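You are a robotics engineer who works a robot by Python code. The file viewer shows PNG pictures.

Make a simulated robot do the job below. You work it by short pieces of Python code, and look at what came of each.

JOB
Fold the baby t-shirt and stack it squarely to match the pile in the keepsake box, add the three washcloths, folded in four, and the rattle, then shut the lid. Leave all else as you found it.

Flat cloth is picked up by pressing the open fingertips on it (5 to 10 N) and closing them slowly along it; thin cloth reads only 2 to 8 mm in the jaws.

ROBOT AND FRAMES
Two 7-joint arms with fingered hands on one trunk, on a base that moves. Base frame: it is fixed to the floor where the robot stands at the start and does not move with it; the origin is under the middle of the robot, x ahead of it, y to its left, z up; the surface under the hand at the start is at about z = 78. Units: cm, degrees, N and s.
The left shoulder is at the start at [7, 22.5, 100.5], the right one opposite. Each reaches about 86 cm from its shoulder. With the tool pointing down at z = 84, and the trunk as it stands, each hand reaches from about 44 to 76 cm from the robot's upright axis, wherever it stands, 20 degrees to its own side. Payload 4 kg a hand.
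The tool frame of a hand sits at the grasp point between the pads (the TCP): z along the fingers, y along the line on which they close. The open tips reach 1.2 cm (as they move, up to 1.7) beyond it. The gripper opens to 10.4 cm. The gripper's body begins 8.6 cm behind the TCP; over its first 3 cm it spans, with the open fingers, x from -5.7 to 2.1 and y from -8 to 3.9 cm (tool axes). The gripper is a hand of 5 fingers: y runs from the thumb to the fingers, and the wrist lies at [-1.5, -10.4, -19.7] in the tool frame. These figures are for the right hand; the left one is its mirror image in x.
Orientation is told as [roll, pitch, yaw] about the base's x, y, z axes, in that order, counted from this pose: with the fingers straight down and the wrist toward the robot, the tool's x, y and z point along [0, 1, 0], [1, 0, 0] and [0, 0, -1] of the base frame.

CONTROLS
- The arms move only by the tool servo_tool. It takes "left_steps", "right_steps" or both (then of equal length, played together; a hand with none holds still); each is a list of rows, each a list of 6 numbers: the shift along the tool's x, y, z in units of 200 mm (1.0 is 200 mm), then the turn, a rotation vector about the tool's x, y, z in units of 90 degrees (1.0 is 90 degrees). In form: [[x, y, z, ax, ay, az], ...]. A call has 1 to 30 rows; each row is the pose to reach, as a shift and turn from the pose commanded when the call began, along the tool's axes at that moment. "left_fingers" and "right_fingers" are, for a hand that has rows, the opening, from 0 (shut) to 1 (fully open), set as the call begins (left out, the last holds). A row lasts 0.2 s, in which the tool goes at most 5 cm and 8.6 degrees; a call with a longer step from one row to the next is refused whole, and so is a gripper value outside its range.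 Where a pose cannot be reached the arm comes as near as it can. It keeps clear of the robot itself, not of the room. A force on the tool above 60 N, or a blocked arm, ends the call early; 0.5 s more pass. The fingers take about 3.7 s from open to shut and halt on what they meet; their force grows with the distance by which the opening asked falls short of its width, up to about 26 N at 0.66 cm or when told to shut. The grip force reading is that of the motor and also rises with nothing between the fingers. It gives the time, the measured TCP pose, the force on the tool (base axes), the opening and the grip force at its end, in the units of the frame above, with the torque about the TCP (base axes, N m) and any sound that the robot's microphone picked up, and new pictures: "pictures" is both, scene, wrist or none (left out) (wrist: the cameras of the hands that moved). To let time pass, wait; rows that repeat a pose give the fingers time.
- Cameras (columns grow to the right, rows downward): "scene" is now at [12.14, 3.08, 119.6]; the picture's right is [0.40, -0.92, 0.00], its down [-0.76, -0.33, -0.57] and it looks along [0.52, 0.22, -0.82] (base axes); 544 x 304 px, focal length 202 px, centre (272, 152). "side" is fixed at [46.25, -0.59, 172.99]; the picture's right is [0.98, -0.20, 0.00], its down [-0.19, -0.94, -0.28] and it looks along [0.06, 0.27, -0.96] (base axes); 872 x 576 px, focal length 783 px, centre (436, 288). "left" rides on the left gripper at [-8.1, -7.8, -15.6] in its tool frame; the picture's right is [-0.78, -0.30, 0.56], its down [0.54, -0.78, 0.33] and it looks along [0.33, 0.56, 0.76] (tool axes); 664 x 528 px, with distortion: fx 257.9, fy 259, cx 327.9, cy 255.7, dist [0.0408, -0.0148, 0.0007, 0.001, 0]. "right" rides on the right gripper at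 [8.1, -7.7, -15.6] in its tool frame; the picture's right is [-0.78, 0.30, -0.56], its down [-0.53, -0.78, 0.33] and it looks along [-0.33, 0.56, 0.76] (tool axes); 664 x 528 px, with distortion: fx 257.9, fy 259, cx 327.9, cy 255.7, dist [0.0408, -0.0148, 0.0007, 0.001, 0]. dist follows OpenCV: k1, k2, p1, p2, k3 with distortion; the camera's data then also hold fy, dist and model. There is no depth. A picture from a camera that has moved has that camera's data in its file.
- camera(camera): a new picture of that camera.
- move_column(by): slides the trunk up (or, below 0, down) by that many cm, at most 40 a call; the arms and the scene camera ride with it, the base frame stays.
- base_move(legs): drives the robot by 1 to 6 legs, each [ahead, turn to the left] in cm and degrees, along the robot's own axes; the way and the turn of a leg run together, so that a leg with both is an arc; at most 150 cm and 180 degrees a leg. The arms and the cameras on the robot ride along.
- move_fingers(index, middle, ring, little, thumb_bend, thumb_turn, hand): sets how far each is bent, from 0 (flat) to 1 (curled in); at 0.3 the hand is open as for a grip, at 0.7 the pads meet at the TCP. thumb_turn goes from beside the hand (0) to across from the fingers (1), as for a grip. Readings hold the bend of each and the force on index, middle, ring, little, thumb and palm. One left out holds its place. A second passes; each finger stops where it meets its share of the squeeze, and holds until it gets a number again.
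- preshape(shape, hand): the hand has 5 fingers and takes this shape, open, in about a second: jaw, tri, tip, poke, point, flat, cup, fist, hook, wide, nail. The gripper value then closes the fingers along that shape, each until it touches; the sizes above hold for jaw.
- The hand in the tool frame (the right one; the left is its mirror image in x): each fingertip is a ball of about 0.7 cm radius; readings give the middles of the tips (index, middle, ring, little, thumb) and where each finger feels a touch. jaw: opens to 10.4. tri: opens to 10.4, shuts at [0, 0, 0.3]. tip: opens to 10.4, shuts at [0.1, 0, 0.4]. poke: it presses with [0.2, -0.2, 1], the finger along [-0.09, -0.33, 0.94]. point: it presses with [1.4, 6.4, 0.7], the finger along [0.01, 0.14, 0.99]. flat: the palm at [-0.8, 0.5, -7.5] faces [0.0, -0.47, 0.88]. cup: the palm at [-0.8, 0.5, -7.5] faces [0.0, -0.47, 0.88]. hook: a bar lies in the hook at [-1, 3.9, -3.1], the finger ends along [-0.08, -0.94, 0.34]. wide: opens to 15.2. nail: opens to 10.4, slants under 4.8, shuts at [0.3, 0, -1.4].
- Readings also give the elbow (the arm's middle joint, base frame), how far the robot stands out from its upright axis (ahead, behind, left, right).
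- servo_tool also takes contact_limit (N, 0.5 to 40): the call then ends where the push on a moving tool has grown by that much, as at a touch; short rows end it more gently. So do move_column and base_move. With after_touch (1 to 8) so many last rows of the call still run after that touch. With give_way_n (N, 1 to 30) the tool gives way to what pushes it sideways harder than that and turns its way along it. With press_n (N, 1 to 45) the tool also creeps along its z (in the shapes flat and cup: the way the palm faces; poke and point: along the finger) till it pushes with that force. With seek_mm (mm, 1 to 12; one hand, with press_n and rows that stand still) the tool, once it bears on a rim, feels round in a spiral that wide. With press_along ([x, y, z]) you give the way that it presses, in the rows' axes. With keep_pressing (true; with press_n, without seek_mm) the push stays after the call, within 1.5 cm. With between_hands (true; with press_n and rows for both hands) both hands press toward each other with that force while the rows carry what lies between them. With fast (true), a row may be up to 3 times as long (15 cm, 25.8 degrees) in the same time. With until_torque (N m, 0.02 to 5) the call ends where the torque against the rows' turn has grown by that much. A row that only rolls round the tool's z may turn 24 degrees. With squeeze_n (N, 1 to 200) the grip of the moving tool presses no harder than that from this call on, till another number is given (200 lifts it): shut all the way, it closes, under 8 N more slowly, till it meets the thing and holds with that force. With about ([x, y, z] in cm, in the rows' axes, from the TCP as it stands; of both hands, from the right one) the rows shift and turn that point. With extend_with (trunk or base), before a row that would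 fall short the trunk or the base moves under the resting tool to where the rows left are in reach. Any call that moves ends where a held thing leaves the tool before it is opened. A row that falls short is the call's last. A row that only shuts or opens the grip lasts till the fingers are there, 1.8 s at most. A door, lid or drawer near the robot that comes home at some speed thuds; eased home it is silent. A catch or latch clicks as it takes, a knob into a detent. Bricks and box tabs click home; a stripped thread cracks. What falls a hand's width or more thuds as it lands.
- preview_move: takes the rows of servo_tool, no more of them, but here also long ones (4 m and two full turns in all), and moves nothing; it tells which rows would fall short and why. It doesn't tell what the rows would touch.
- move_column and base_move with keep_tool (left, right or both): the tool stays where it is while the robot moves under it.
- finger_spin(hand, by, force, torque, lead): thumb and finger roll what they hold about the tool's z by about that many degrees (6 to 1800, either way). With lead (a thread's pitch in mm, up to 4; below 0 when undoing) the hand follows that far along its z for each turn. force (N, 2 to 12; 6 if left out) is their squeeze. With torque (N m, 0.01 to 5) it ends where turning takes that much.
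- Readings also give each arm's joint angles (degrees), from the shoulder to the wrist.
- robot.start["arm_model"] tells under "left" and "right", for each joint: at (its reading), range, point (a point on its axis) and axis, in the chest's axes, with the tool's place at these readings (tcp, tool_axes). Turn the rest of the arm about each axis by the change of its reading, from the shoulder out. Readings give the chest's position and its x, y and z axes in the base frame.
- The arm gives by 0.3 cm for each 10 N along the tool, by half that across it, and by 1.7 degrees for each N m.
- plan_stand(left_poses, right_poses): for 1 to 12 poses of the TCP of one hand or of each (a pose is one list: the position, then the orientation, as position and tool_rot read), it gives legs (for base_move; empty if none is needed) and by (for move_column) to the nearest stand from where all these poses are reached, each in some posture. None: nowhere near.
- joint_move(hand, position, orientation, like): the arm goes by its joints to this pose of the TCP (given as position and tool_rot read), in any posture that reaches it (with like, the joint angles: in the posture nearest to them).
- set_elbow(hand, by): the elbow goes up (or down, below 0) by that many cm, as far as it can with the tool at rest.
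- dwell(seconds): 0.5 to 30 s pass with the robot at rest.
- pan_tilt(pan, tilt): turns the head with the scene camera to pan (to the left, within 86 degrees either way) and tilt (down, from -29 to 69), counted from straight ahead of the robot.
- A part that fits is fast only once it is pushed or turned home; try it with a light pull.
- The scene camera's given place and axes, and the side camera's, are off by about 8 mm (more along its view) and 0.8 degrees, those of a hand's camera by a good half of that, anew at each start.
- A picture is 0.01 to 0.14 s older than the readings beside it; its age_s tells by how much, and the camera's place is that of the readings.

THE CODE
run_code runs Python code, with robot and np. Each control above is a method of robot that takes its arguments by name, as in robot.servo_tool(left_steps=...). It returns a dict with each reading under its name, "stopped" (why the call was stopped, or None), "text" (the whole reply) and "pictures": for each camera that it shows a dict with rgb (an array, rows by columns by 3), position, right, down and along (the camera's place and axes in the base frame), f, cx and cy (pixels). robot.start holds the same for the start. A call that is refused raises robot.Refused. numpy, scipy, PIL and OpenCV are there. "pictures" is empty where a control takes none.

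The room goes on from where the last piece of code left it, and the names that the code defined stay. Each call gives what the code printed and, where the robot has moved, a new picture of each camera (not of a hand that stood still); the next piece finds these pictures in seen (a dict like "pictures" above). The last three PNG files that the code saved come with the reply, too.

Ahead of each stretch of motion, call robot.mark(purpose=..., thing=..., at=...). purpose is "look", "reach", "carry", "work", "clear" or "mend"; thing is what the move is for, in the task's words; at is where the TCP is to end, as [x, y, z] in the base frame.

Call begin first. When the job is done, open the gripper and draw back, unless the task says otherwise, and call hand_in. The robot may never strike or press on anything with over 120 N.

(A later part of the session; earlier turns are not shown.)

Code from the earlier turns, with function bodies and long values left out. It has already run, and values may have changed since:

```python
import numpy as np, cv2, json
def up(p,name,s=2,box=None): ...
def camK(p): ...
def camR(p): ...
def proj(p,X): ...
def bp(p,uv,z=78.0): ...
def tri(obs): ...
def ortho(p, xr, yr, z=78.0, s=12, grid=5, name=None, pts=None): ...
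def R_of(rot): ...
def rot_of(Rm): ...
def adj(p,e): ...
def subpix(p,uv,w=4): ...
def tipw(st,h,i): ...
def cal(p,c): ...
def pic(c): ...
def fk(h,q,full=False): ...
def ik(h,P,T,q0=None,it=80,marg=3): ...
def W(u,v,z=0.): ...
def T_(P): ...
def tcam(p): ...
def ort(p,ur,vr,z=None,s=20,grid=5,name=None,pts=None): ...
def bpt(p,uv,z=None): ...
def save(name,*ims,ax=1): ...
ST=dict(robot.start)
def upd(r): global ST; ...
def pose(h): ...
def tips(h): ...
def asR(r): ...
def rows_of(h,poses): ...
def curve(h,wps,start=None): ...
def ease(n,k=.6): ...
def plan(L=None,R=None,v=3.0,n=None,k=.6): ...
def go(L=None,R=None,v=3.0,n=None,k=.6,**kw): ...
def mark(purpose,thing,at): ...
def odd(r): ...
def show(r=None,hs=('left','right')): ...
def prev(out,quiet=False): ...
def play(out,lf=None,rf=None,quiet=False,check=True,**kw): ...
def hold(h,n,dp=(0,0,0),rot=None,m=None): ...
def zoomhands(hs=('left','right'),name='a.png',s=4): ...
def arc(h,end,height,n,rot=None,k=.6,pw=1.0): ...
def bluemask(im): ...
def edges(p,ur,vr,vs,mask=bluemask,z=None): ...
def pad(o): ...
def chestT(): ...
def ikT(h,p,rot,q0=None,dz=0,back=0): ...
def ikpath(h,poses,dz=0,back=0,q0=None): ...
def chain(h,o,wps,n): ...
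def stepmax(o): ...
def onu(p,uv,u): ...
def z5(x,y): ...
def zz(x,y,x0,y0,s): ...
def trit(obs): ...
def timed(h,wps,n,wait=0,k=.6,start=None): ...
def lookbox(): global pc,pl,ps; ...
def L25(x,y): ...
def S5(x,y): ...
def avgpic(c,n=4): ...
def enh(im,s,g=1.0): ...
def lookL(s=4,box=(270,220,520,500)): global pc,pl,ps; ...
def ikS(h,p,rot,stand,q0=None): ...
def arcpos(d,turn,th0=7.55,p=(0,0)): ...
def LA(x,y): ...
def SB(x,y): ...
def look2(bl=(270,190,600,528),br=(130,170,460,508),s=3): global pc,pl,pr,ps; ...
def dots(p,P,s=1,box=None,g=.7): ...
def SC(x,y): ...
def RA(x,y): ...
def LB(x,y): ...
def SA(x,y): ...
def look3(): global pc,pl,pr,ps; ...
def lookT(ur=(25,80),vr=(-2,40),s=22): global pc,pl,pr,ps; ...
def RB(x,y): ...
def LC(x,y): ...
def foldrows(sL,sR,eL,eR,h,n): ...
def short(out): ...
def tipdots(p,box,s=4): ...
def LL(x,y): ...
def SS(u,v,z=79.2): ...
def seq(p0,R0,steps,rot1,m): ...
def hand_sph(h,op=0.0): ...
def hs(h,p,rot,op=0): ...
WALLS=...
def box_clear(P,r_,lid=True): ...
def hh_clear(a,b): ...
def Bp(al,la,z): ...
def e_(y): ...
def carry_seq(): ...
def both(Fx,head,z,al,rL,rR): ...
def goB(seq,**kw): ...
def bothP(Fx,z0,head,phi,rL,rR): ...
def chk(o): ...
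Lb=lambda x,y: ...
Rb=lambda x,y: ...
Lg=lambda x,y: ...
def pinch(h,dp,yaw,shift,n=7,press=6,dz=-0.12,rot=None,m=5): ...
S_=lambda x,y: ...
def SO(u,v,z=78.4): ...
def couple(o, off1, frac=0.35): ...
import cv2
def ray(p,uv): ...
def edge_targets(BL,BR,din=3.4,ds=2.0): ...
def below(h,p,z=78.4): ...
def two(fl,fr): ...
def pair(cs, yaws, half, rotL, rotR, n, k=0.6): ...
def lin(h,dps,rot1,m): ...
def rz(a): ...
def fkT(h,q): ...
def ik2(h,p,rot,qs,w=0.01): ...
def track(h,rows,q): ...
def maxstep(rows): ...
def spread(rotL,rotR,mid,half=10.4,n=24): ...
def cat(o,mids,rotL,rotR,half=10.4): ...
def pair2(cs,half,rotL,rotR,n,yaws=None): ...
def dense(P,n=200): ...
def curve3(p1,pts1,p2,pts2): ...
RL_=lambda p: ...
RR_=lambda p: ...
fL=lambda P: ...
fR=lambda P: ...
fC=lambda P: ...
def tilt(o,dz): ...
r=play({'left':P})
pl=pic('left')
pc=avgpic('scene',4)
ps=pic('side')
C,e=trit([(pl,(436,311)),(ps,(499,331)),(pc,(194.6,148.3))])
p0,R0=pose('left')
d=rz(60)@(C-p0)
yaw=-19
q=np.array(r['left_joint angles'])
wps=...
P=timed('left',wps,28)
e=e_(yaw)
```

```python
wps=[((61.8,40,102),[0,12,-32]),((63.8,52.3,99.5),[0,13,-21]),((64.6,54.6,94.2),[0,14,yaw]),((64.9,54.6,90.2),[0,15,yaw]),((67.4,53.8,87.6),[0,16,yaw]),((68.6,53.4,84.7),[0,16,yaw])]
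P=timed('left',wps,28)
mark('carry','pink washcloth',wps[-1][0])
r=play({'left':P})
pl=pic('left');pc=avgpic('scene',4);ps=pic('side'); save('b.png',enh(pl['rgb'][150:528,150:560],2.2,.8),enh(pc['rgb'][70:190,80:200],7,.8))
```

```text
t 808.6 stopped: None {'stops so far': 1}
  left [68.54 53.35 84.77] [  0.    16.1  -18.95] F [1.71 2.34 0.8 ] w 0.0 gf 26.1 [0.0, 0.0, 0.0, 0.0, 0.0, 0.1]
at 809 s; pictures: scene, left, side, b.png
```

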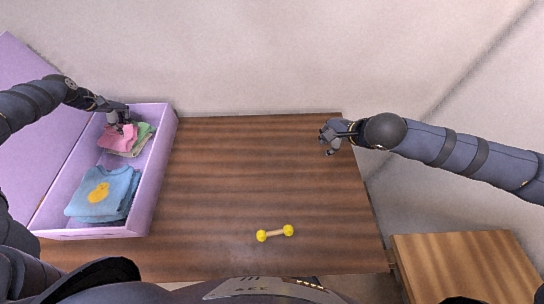

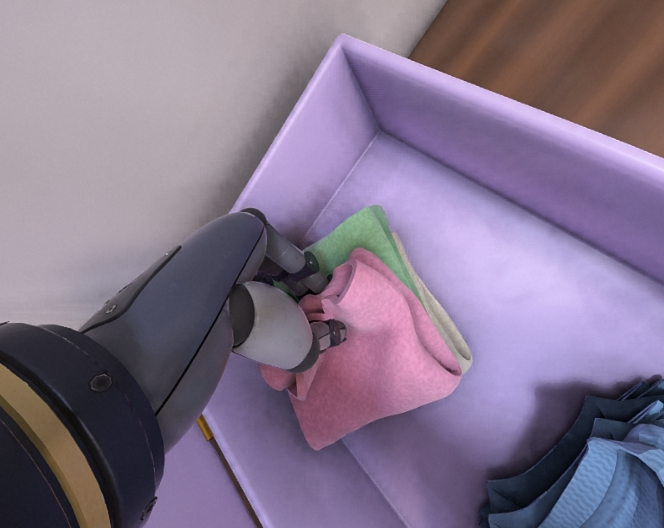

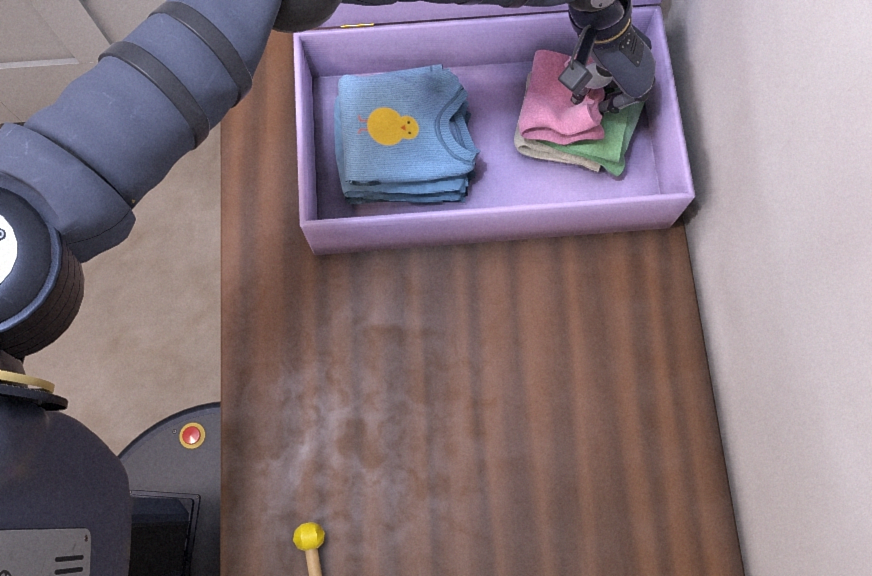

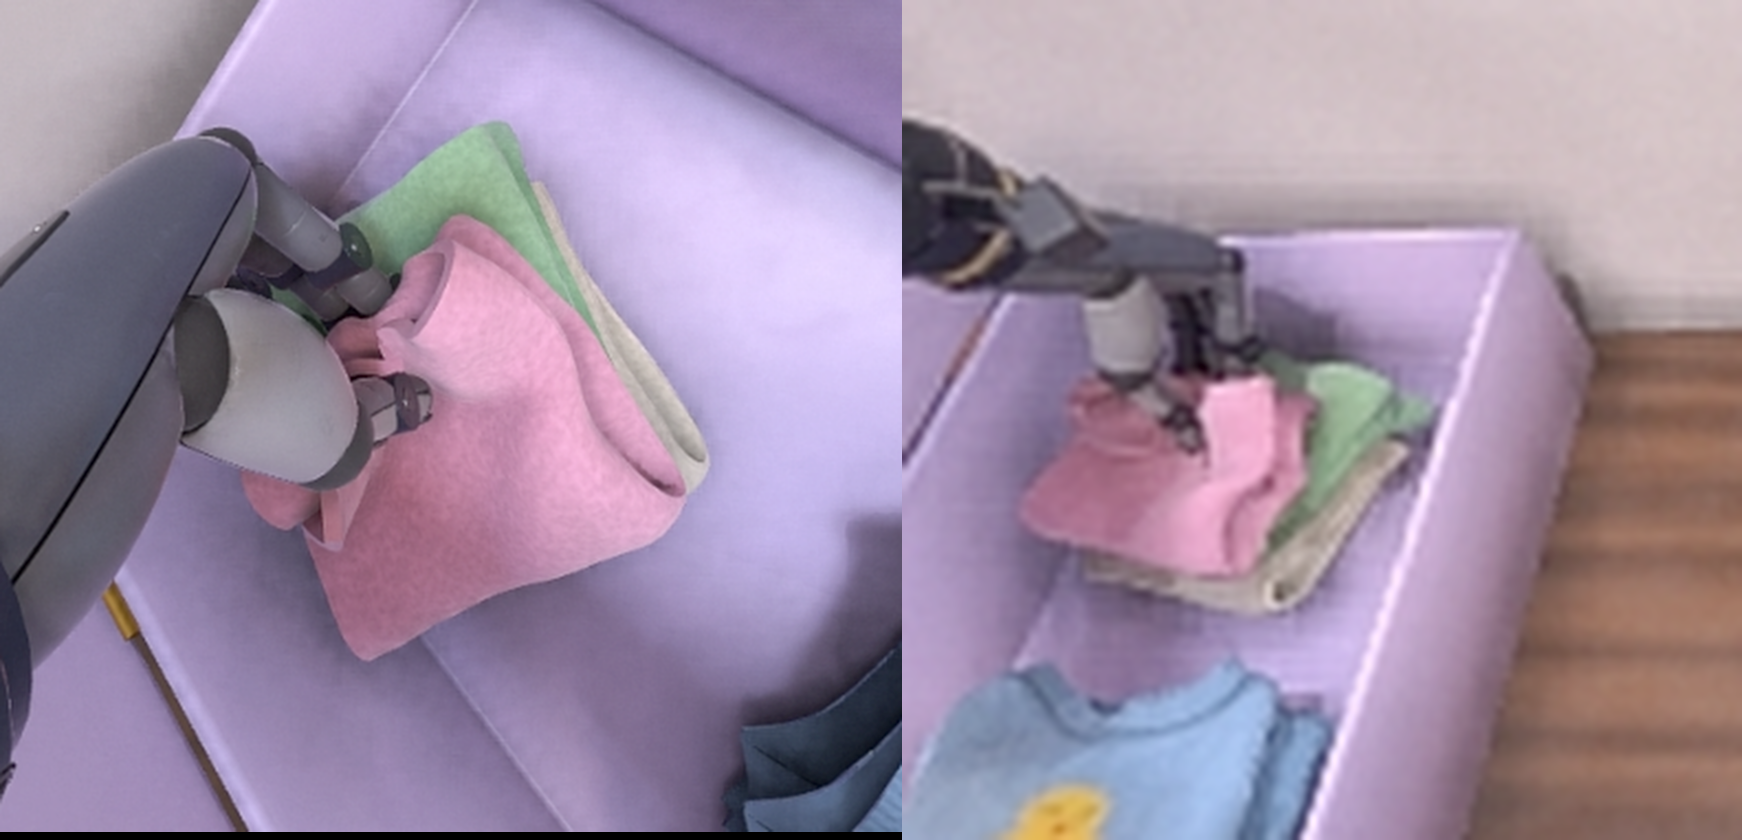

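```python
e=np.array(e_(yaw)); s_=np.array([e[1],-e[0],0])
fw=[0,0.05,.15,.35,.7,1.1,1.5,1.8,2.0,2.05,2.05,2.0,1.8,1.3]
dz=[-.15,-.3,-.4,-.45,-.45,-.4,-.35,-.2,.2,1.1,2.6,4.6,7,9.5]
sd=[.2,.45,.6]+[.6]*11
B=lin('left',[tuple(f*e+s*s_+[0,0,z]) for f,z,s in zip(fw,dz,sd)],[0,-2,yaw],9)
print(maxstep(B),short({'left':B}),[round(float(box_clear(*hs('left',a[0],rot_of(a[1]),min(.43,.055*(i+1))))),1) for i,a in enumerate(B)])
mark('clear','pink washcloth',B[-1][0])
r=play({'left':B},lf=0.43)
pl=pic('left');pc=avgpic('scene',4);ps=pic('side'); save('b.png',enh(pl['rgb'][150:528,150:560],2.2,.8),enh(pc['rgb'][70:190,80:200],7,.8))
```

```text
(np.float64(2.011118720595071), np.float64(2.549509756796393)) OK [2.4, 2.5, 2.4, 2.2, 1.9, 1.5, 1.1, 0.9, 1.2, 1.4, 2.1, 2.8, 3.6, 4.1]
t 811.9 stopped: None {'stops so far': 1}
  left [69.53 52.38 94.28] [  0.    -2.1  -19.35] F [ 1.92  1.47 -0.6 ] w 4.27 gf 0.0 [0.0, 0.1, 0.1, 0.1, 0.0, 0.0]
at 812 s; pictures: scene, left, side, b.png
```

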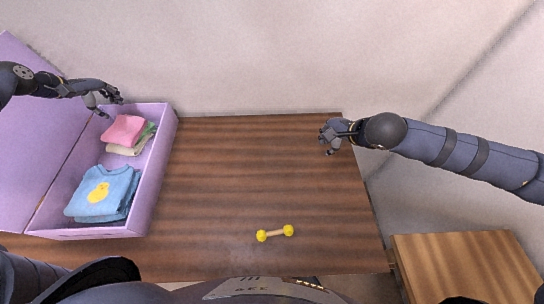

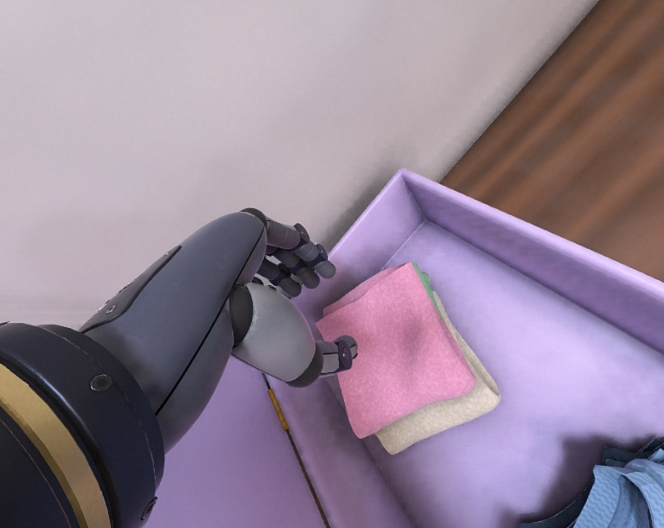

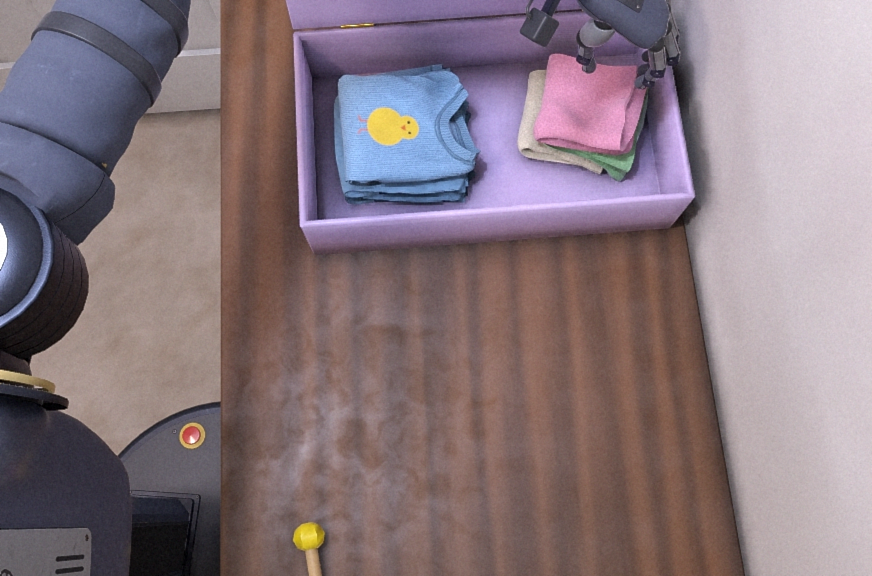

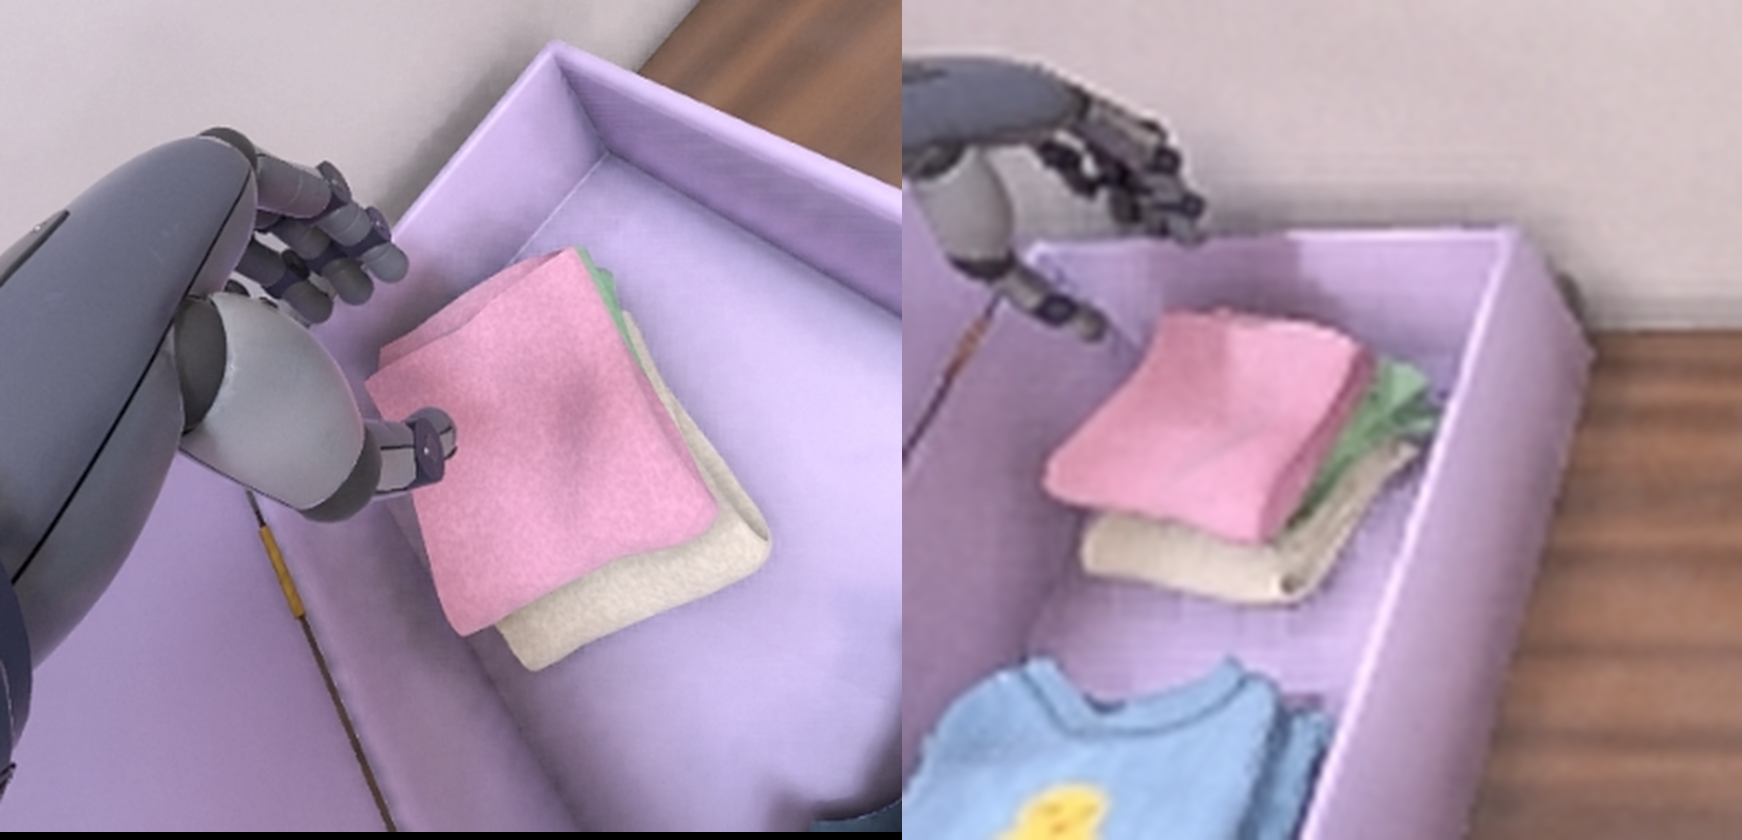

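```python
print(T_(r['left_elbow']), r['left_joint angles'], ST.get('chest'), [k for k in r if 'chest' in k or 'column' in k])
olds={k:v for k,v in globals().items() if isinstance(v,dict) and 'rgb' in v and v['rgb'].shape[0]==576}
print(list(olds))
ps=avgpic('side',4)
s0=robot.start['pictures']['side']
save('a.png',enh(s0['rgb'][0:280,270:400],3.4,.8),enh(ps['rgb'][0:280,270:400],3.4,.8),enh(s0['rgb'][0:280,590:720],3.4,.8),enh(ps['rgb'][0:280,590:720],3.4,.8))
save('b.png',enh(pc['rgb'][20:260,0:200],4,.8))
```

```text
[ 29.58  53.85 121.1 ] [81.9, 78.2, -96.8, 67.7, 115.6, -40.9, -34.4] None ['chest position', 'chest axes']
['SPILE', 'ps', 'p0s', 'ps0']
at 812 s; pictures: a.png, b.png
```

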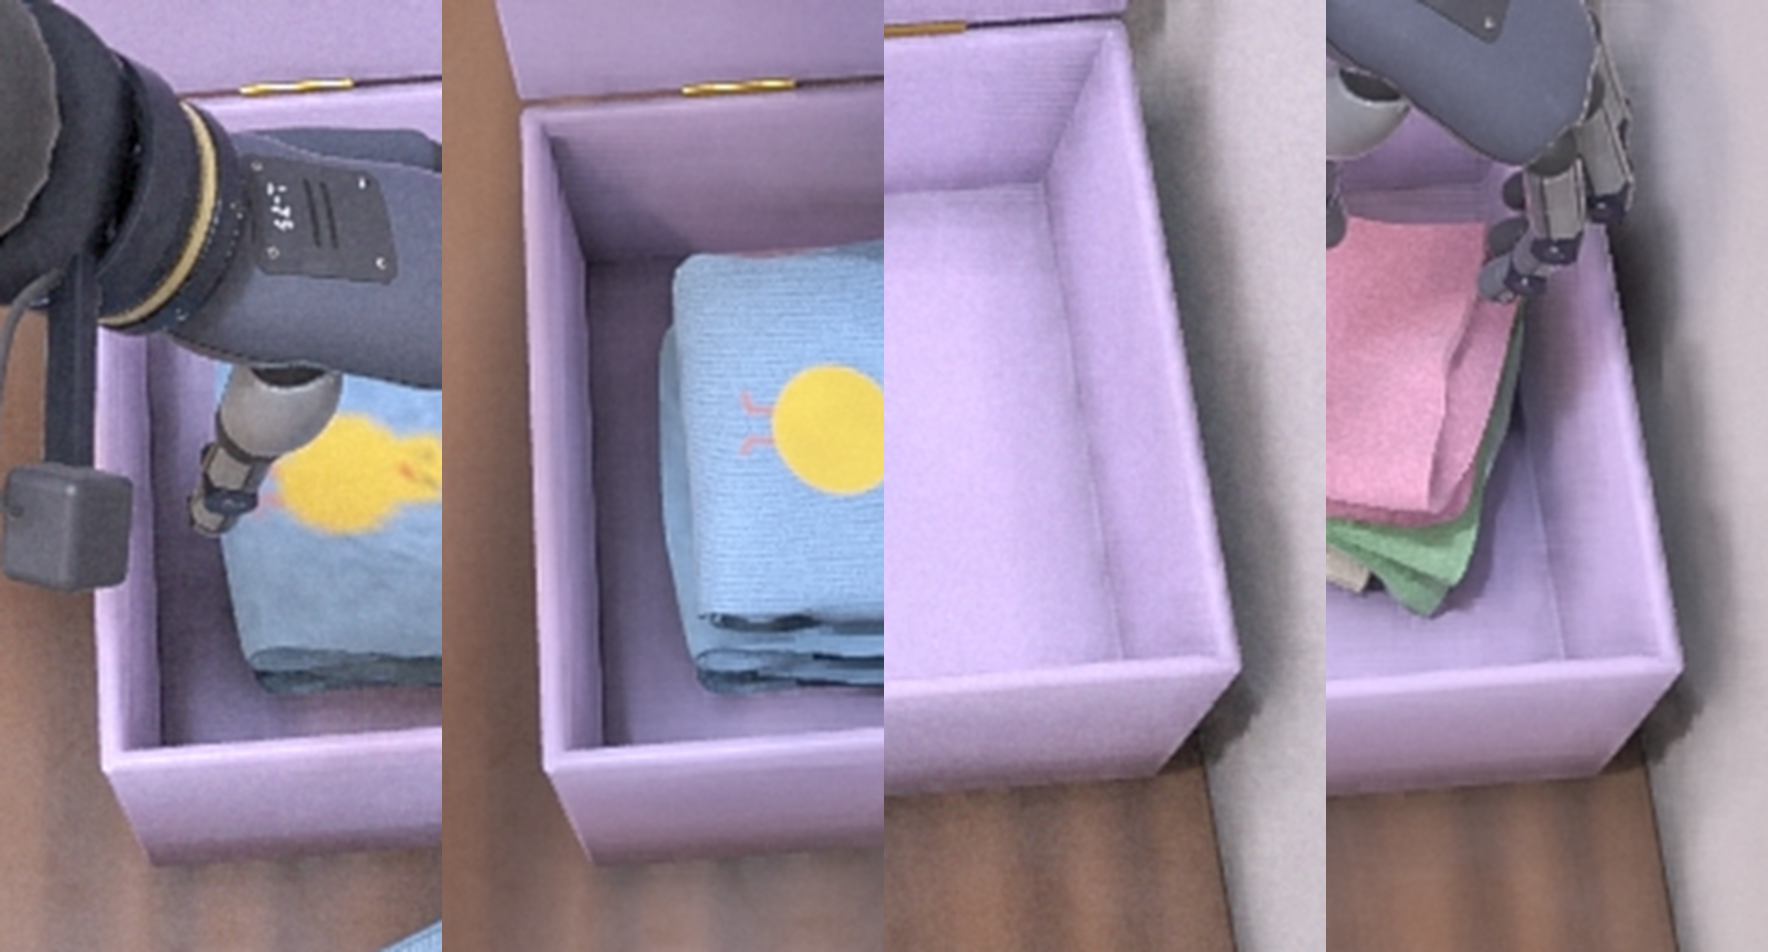

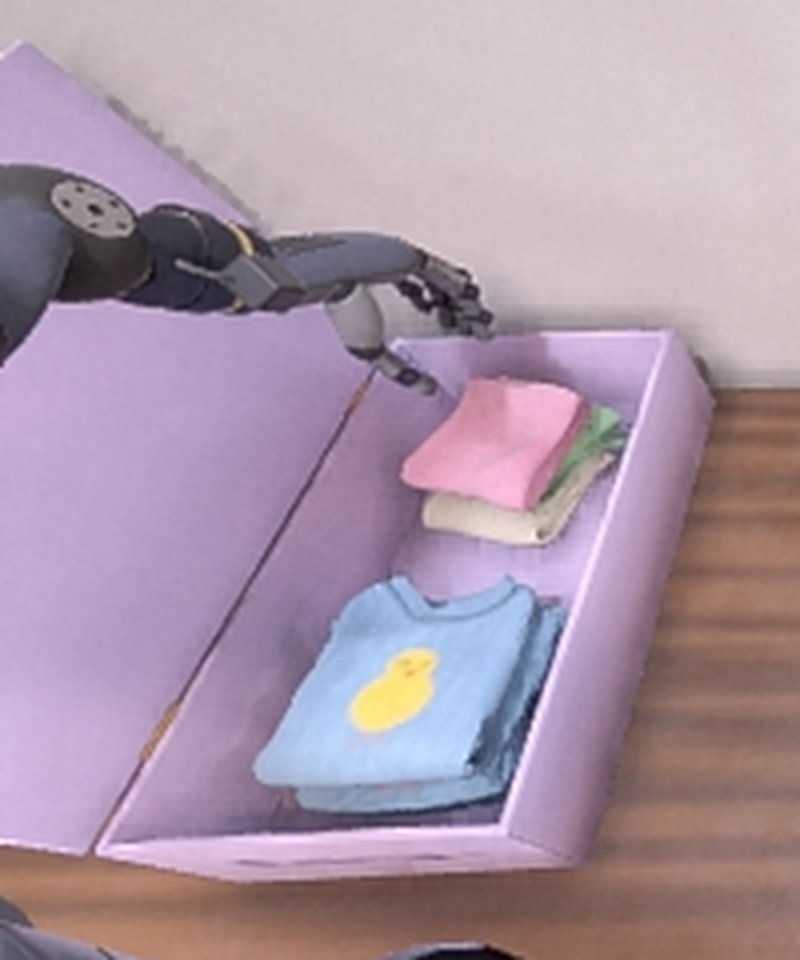

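```python
pc=avgpic('scene',6); pr=avgpic('right',3)
def yel(p,box):
    im=p['rgb'][box[1]:box[3],box[0]:box[2]].astype(int)
    m=((im[...,0]-im[...,2]>95)&(im[...,1]-im[...,2]>85)).astype(np.uint8)
    n,l,st,c=cv2.connectedComponentsWithStats(m)
    return [((c[i]+box[:2]).round(1).tolist(),st[i,2:].tolist()) for i in range(1,n) if st[i,4]>15]
ys=yel(ps,(270,500,360,576)); yc=yel(pc,(240,210,310,260)); print(ys,yc)
print(trit([(ps,ys[0][0]),(pc,min(yc,key=lambda a:a[0][0])[0])]))
for c,_ in yc: print(bpt(pc,c,79.8))
save('a.png',enh(ps['rgb'][500:576,270:360],9,.8),enh(pc['rgb'][205:262,240:310],12,.8))
print(T_(r['chest position']))
```

```text
[([307.8, 536.0], [31, 27, 605])] [([287.9, 229.7], [9, 11, 82]), ([260.9, 235.1], [10, 11, 86])]
(array([30.94,  4.35, 80.23]), [[-0.1, -0.4], [0.2, -0.0]])
[32.17 -3.56 79.8 ]
[31.01  4.41 79.8 ]
[  6.67   2.12 122.54]
at 812 s; pictures: a.png
```

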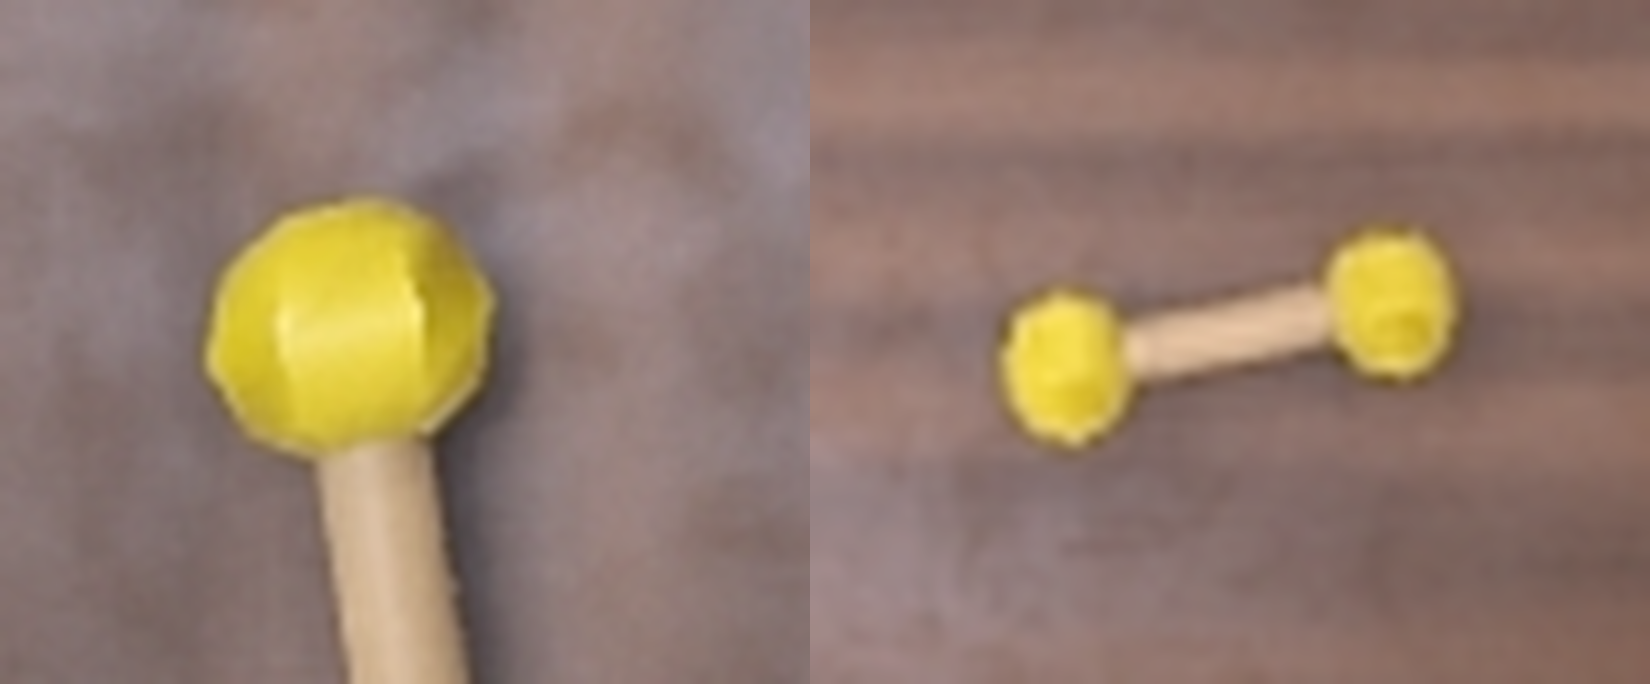

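```python
pl=avgpic('left',3)
ort(ps,(48,80),(36,66),z=79.6,s=28,name='a.png')
print('pink closed',trit([(ps,(535.5,139)),(pc,(131.5,146.5)),(pl,(475,386))]))
print('pink far right',trit([(ps,(626,152)),(pc,(146.5,120)),(pl,(413,262))]))
print('beige closed',trit([(ps,(520,152)),(pc,(136,155.5)),(pl,(500,398))]))
print(WALLS)
save('b.png',enh(ps['rgb'][30:250,420:700],4,.8),enh(pl['rgb'][200:528,300:664],2.2,.8))
```

```text
pink closed (array([61.64, 50.17, 82.91]), [[0.7, -0.9], [-1.0, 0.9], [0.0, -5.8]])
pink far right (array([71.52, 45.86, 85.94]), [[-1.9, 1.1], [-0.0, 0.2], [-3.0, -1.7]])
beige closed (array([60.01, 49.92, 79.64]), [[1.0, 0.4], [-0.9, 0.6], [0.0, -2.9]])
[((32.4, 38.6, 78), (78.3, 39.6, 88.2)), ((32.4, 63.6, 78), (78.3, 64.6, 88.2)), ((32.4, 38.6, 78), (33.4, 64.6, 88.2)), ((77.3, 38.6, 78), (78.3, 64.6, 88.2)), ((80, -100, 0), (90, 200, 300))]
at 812 s; pictures: a.png, b.png
```

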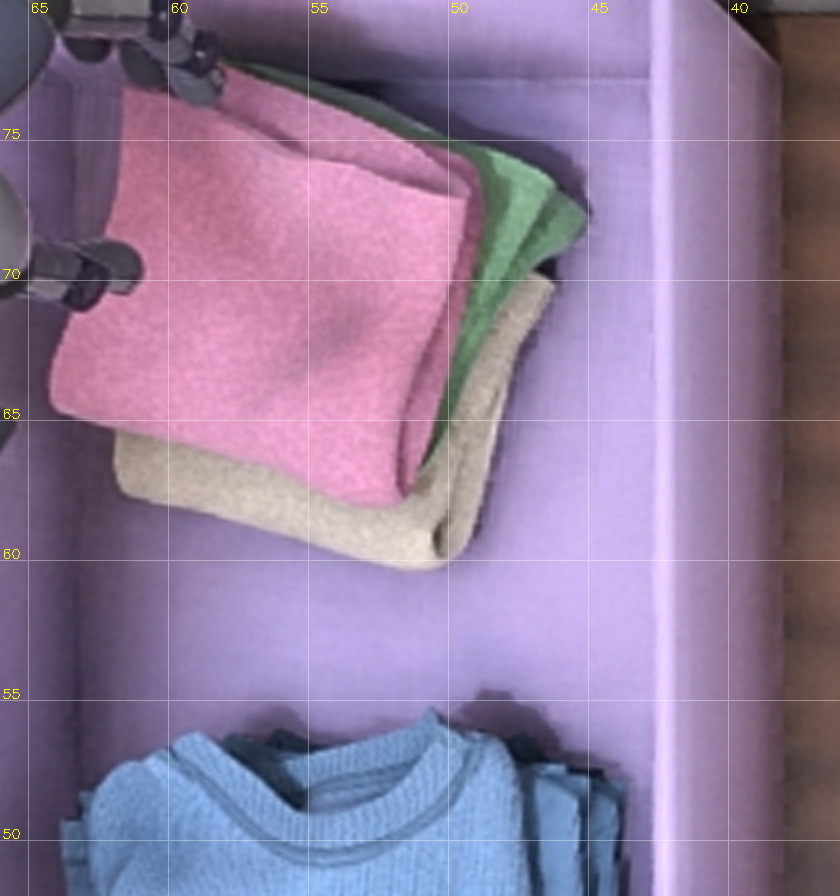

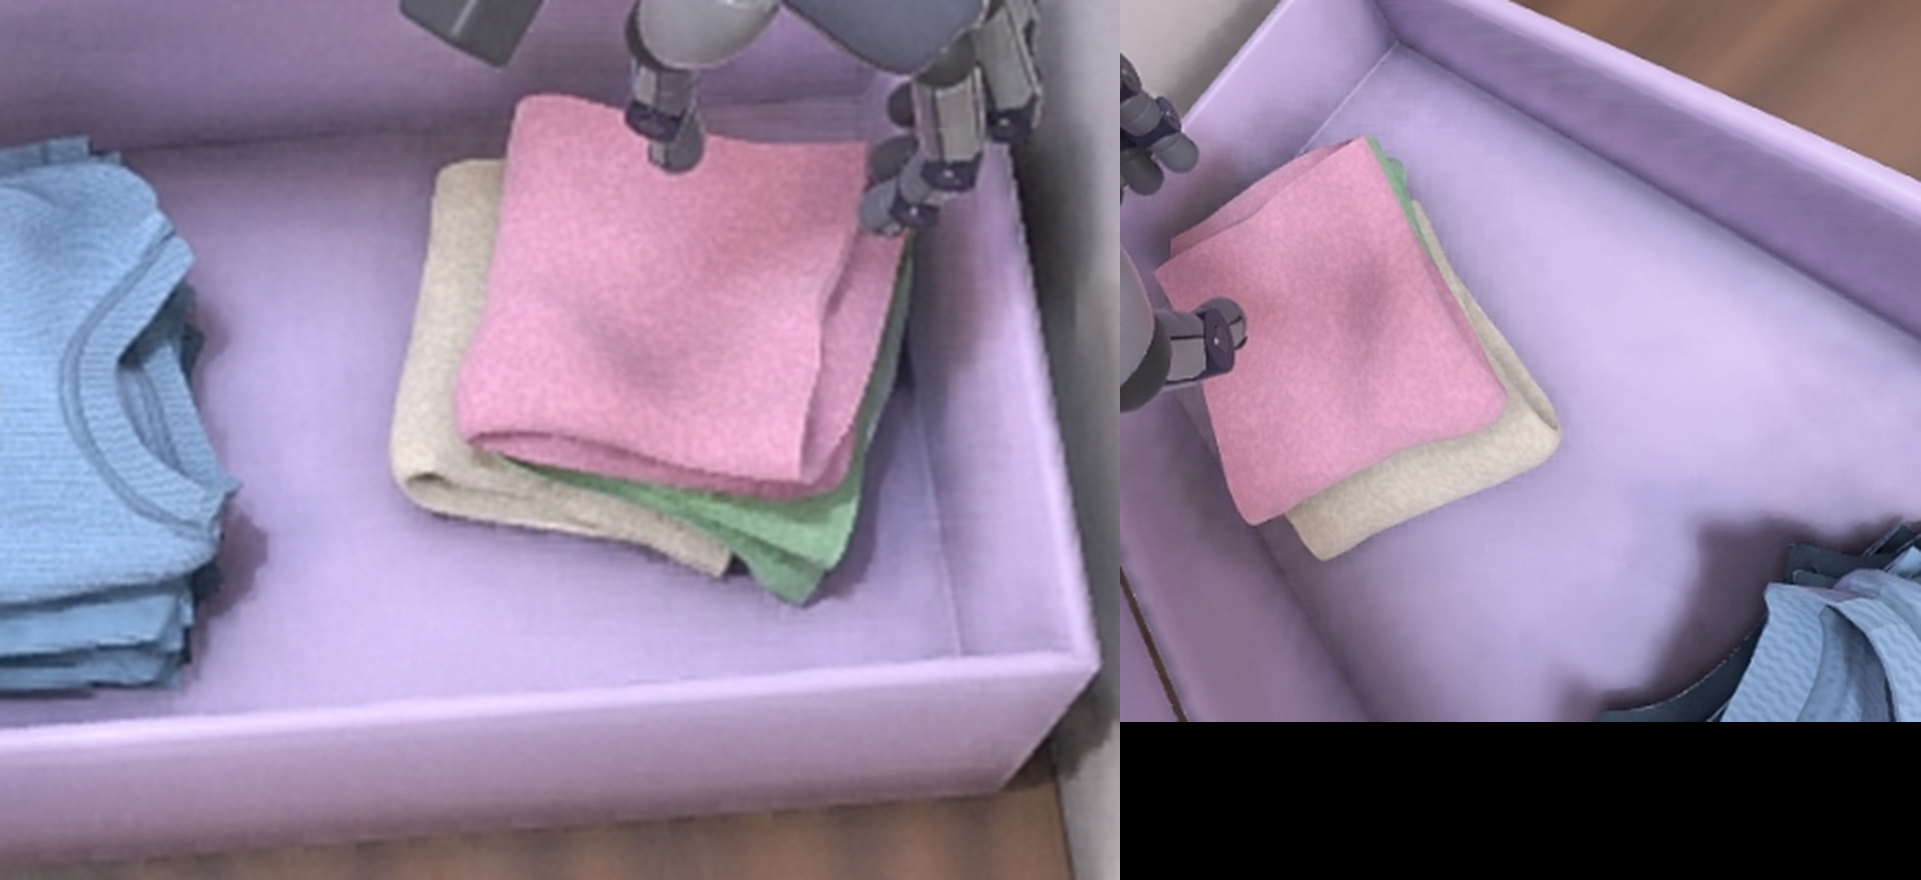

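```python
from matplotlib.path import Path as MP
```

```text
Traceback (most recent call last):
  File "code352", line 1, in <module>
    from matplotlib.path import Path as MP
ModuleNotFoundError: No module named 'matplotlib'
at 812 s; pictures: none, as the robot has not moved
```

```python
from scipy.spatial import cKDTree
def prism(poly,z0,z1,st=.4):
    poly=np.array(poly,np.float32); lo=poly.min(0); hi=poly.max(0)
    g=np.array([(a,b) for a in np.arange(lo[0],hi[0]+.01,st) for b in np.arange(lo[1],hi[1]+.01,st) if cv2.pointPolygonTest(poly,(float(a),float(b)),False)>=0])
    return np.vstack([np.c_[g,np.full(len(g),z)] for z in np.arange(z0,z1+.01,st)])
OBS=np.vstack([prism([(37,43.5),(52.7,43.5),(54,47),(54,60),(37,62)],79.2,86.2),prism([(59.6,50),(60.5,49),(65,48),(69.8,46.2),(73,58),(62.3,61.8)],79.2,81.4),
 prism([(61.4,50.2),(72,44.5),(76,57),(65,61.5)],81.4,84),prism([(62.5,50),(71.8,45.8),(76,57),(65,61.5)],84,85.8)])
KT=cKDTree(OBS)
def rattle_s(c,yw):
    a=rz(yw)@np.array([0,1.,0]); return np.array([c+4.03*a,c-4.03*a]),np.array([1.8,1.8])
def clr(p,rot,op=.27):
    P_,r_=hs('left',p,rot,op); B_,b_=rattle_s(np.array(p,float),rot[2])
    return np.round([box_clear(P_,r_),(KT.query(P_)[0]-r_).min(),box_clear(B_,b_),(KT.query(B_)[0]-b_).min()],1)
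res=[]
for yw in (-110,-100,-90,-80,-70,-60,0,10,20,30,40):
    best=None
    for pt in (-20,-10,0,10,20):
        for u in np.arange(56,65,.5):
            for v in np.arange(42.5,48,.5):
                c=clr((u,v,81.2),[0,pt,yw]); s=min(c[0],c[1],c[2]+.3,c[3]+.3)
                if best is None or s>best[0]: best=(s,pt,u,v,c)
    print(yw,best)
```

```text
-110 (np.float64(-0.0), -20, np.float64(59.0), np.float64(44.0), array([-0. ,  0.1,  1.2,  0. ]))
-100 (np.float64(0.3), -20, np.float64(59.0), np.float64(44.0), array([0.6, 0.5, 1.9, 0. ]))
-90 (np.float64(0.8), -10, np.float64(59.5), np.float64(44.5), array([0.9, 1. , 3.1, 0.5]))
-80 (np.float64(1.0), -10, np.float64(60.0), np.float64(45.0), array([1.3, 1. , 2.9, 0.7]))
-70 (np.float64(0.7), -20, np.float64(58.5), np.float64(44.0), array([0.7, 0.8, 1.2, 0.5]))
-60 (np.float64(0.8999999999999999), -20, np.float64(60.0), np.float64(44.0), array([1. , 1.3, 0.6, 0.6]))
0 (np.float64(-0.2), 0, np.float64(58.5), np.float64(45.0), array([ 3. , -0.2, -0.4, -0.1]))
10 (np.float64(-0.1), 10, np.float64(58.0), np.float64(45.5), array([ 3.6, -0.1,  0.1,  0.9]))
20 (np.float64(0.2), 0, np.float64(58.5), np.float64(45.5), array([2.7, 0.2, 0.3, 1.1]))
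30 (np.float64(0.5), 0, np.float64(58.5), np.float64(45.5), array([2.1, 0.5, 0.6, 0.9]))
40 (np.float64(0.8), 0, np.float64(59.0), np.float64(45.0), array([1. , 0.9, 0.5, 0.8]))
at 812 s; pictures: none, as the robot has not moved
```

```python
q=np.array(r['left_joint angles'])
print([ (j['range']) for j in robot.start['arm_model']['left']['joints']] if 'joints' in robot.start['arm_model']['left'] else robot.start['arm_model']['left'].keys())
for yw in (8,0,-10):
  for pt in (5,15,25):
    for rl in (0,-10):
        rot=[rl,pt,yw]
        P=timed('left',[((64,44,99),[0,2,-16]),((46,20,97),[rl*.6,pt*.7,yw-10]),((33.5,2.5,88),[rl,pt,yw]),((31.55,.42,80.1),rot)],28)
        print(rot,short({'left':P}))
```

```text
dict_keys(['at', 'range', 'point', 'axis', 'slides', 'tcp', 'tool_axes'])
[0, 5, 8] left hand would fall short: row 15, 16, 17, 18, 19, 20, 21, 22, 23, 24, 25, 26, 27, 28 (row 15: joint 4 at its end (1 is at the shoulder); short by 3.
[-10, 5, 8] left hand would fall short: row 15, 16, 17, 18, 19, 20, 21, 22, 23, 24, 25, 26, 27, 28 (row 15: joint 4 at its end (1 is at the shoulder); short by 2.
[0, 15, 8] left hand would fall short: row 16, 17, 18, 19, 20, 21, 22, 23, 24, 25 (row 16: joint 4 at its end (1 is at the shoulder); short by 2.3 cm and 1.0 deg
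[-10, 15, 8] left hand would fall short: row 16, 17, 18, 19, 20, 21, 22, 23, 24, 25, 26, 27, 28 (row 16: joint 4 at its end (1 is at the shoulder); short by 2.3 cm
[0, 25, 8] OK
[-10, 25, 8] left hand would fall short: row 18, 19, 20, 21 (row 18: joint 4 at its end (1 is at the shoulder); short by 2.5 cm and 1.0 degrees; another posture of
[0, 5, 0] left hand would fall short: row 15, 16, 17, 18, 19, 20, 21, 22, 23, 24, 25, 26, 27, 28 (row 15: joint 4 at its end (1 is at the shoulder); short by 2.
[-10, 5, 0] left hand would fall short: row 15, 16, 17, 18, 19, 20, 21, 22, 23, 24, 25, 26, 27, 28 (row 15: joint 4 at its end (1 is at the shoulder); short by 1.
[0, 15, 0] left hand would fall short: row 16, 17, 18, 19, 20, 21, 22, 23, 24, 25, 26 (row 16: joint 4 at its end (1 is at the shoulder); short by 2.0 cm and 1.0
[-10, 15, 0] left hand would fall short: row 16, 17, 18, 19, 20, 21, 22, 23, 24, 25, 26, 27, 28 (row 16: joint 4 at its end (1 is at the shoulder); short by 1.2 cm
[0, 25, 0] OK
[-10, 25, 0] left hand would fall short: row 19, 20 (row 19: joint 4 at its end (1 is at the shoulder); short by 3.6 cm and 2.0 degrees; another posture of the arm
[0, 5, -10] left hand would fall short: row 15, 16, 17, 18, 19, 20, 21, 22, 23, 24, 25, 26, 27, 28 (row 15: joint 4 at its end (1 is at the shoulder); short by 1.
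[-10, 5, -10] left hand would fall short: row 16, 17, 18, 19, 20, 21, 22, 23, 24, 25, 26, 27, 28 (row 16: joint 4 at its end (1 is at the shoulder); short by 3.3 cm
[0, 15, -10] left hand would fall short: row 16, 17, 18, 19, 20, 21, 22, 23, 24, 25, 26 (row 16: joint 4 at its end (1 is at the shoulder); short by 0.9 cm and 0.0
[-10, 15, -10] left hand would fall short: row 17, 18, 19, 20, 21, 22, 23, 24, 25, 26, 27 (row 17: joint 4 at its end (1 is at the shoulder); short by 3.1 cm and 2.0
[0, 25, -10] OK
[-10, 25, -10] OK
at 812 s; pictures: scene, side
```

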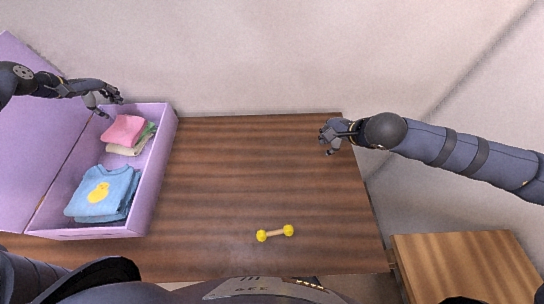

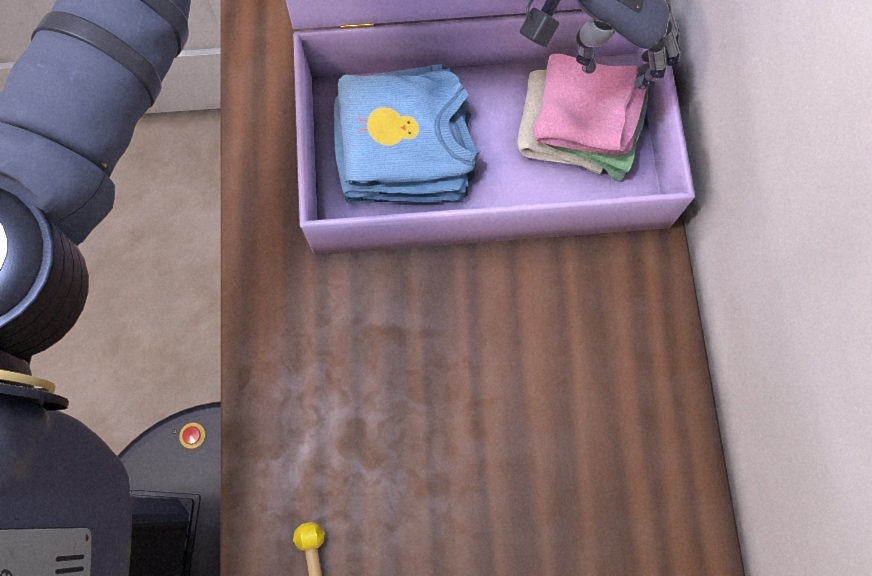

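```python
def full(out):
    n=len(next(iter(out.values()))); idx=np.unique(np.linspace(0,n-1,min(n,30)).round().astype(int))
    r_=robot.preview_move(**{h+'_steps':rows_of(h,[ps_[i] for i in idx]) for h,ps_ in out.items()})
    return 'OK' if 'every row is in reach' in r_['text'] else ' | '.join(l[:420] for l in r_['text'].split('\n') if 'fall short' in l)
for yw in (8,0,-8):
  for pt in (5,10,15,20):
    for rl in (0,8):
        rot=[rl,pt,yw]
        P=timed('left',[((66,44,98),[0,3,-16]),((55,17,94),[rl*.6,14,yw-10]),((37,2,87),[rl,pt+3,yw]),((32.2,.5,83),rot),((31.55,.42,79.9),rot)],28)
        print(rot,full({'left':P}))
```

```text
[0, 5, 8] left hand would fall short: row 25, 26, 27, 28 (row 25: the arm would meet the robot's body; short by 0.4 cm and 0.0 degrees; another posture of the arm reaches the last pose; with extend_with the robot looks for a place from which the rows are in reach)
[8, 5, 8] left hand would fall short: row 26, 27 (row 26: the arm would meet the robot's body; short by 0.6 cm and 0.0 degrees; another posture of the arm reaches the last pose; with extend_with the robot looks for a place from which the rows are in reach)
[0, 10, 8] OK
[8, 10, 8] OK
[0, 15, 8] OK
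[8, 15, 8] OK
[0, 20, 8] OK
[8, 20, 8] OK
[0, 5, 0] left hand would fall short: row 25, 26, 27, 28 (row 25: the arm would meet the robot's body; short by 0.4 cm and 0.0 degrees; another posture of the arm reaches the last pose; with extend_with the robot looks for a place from which the rows are in reach)
[8, 5, 0] left hand would fall short: row 26, 27, 28 (row 26: the arm would meet the robot's body; short by 1.5 cm and 1.0 degrees; another posture of the arm reaches the last pose; with extend_with the robot looks for a place from which the rows are in reach)
[0, 10, 0] OK
[8, 10, 0] OK
[0, 15, 0] OK
[8, 15, 0] OK
[0, 20, 0] OK
[8, 20, 0] OK
[0, 5, -8] left hand would fall short: row 26, 27, 28 (row 26: the arm would meet the robot's body; short by 1.8 cm and 1.0 degrees; another posture of the arm reaches the last pose; with extend_with the robot looks for a place from which the rows are in reach)
[8, 5, -8] left hand would fall short: row 26, 27, 28 (row 26: the arm would meet the robot's body; short by 1.8 cm and 1.0 degrees; another posture of the arm reaches the last pose; with extend_with the robot looks for a place from which the rows are in reach)
[0, 10, -8] OK
[8, 10, -8] OK
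[0, 15, -8] OK
[8, 15, -8] OK
[0, 20, -8] OK
[8, 20, -8] OK
at 812 s; pictures: scene, side
```

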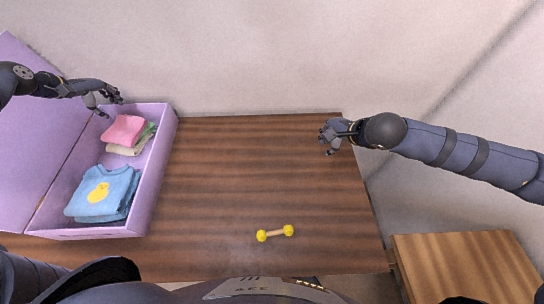

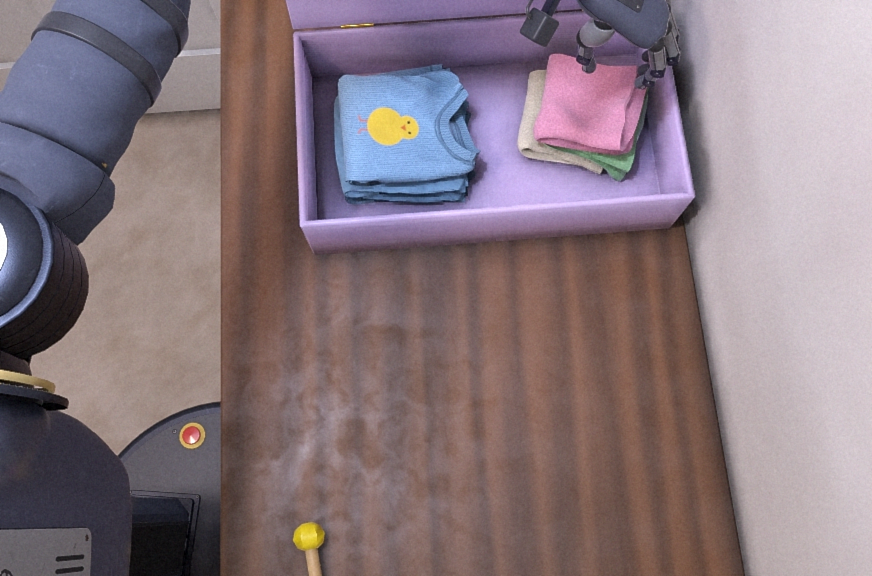

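```python
print(box_clear(*hs('left',pose('left')[0],rot_of(pose('left')[1]),1)))
rot=[0,12,8]
wps=[((66,44,97.5),[0,3,-16]),((55,17,94),[0,14,-2]),((37,2,87.5),[0,15,8]),((32.3,.3,83.8),rot)]
P=timed('left',wps,24); print(maxstep(P),full({'left':P})); chk(two(P,hold('right',24)))
mark('reach','rattle',(31.55,.2,79.9))
r=upd(robot.preshape(shape='tri',hand='left')); print(np.array(r['left_fingertips']))
P=timed('left',wps,24)
r=play({'left':P},lf=0.42); print(np.array(r['left_fingertips']))
pl=avgpic('left',3); pr=pic('right'); pc=pic('scene'); ps=pic('side')
save('b.png',enh(pl['rgb'][130:480,200:600],2.6,.8))
```

```text
2.454439966462388
(np.float64(2.278239003843328), np.float64(3.7877305855810466)) OK
hh 5.6 box [np.float64(5.6), np.float64(22.1)]
[[-0.94  5.8   0.28]
 [ 0.92  5.89  0.39]
 [ 2.44 -0.63 -5.31]
 [ 3.63 -0.88 -5.68]
 [-0.01 -5.88  0.27]]
t 818.4 stopped: None {'stops so far': 1}
  left [32.54  0.14 83.75] [ 0.3  12.    8.25] F [0.6 2.3 0. ] w 4.32 gf 0.2 [0.0, 0.1, 0.0, 0.0, 0.0, 0.1]
[[-0.87  2.86  0.41]
 [ 0.85  2.97  0.44]
 [ 2.51 -0.71 -5.48]
 [ 3.68 -0.72 -6.19]
 [ 0.02 -2.9   0.22]]
at 818 s; pictures: scene, left, side, b.png
```

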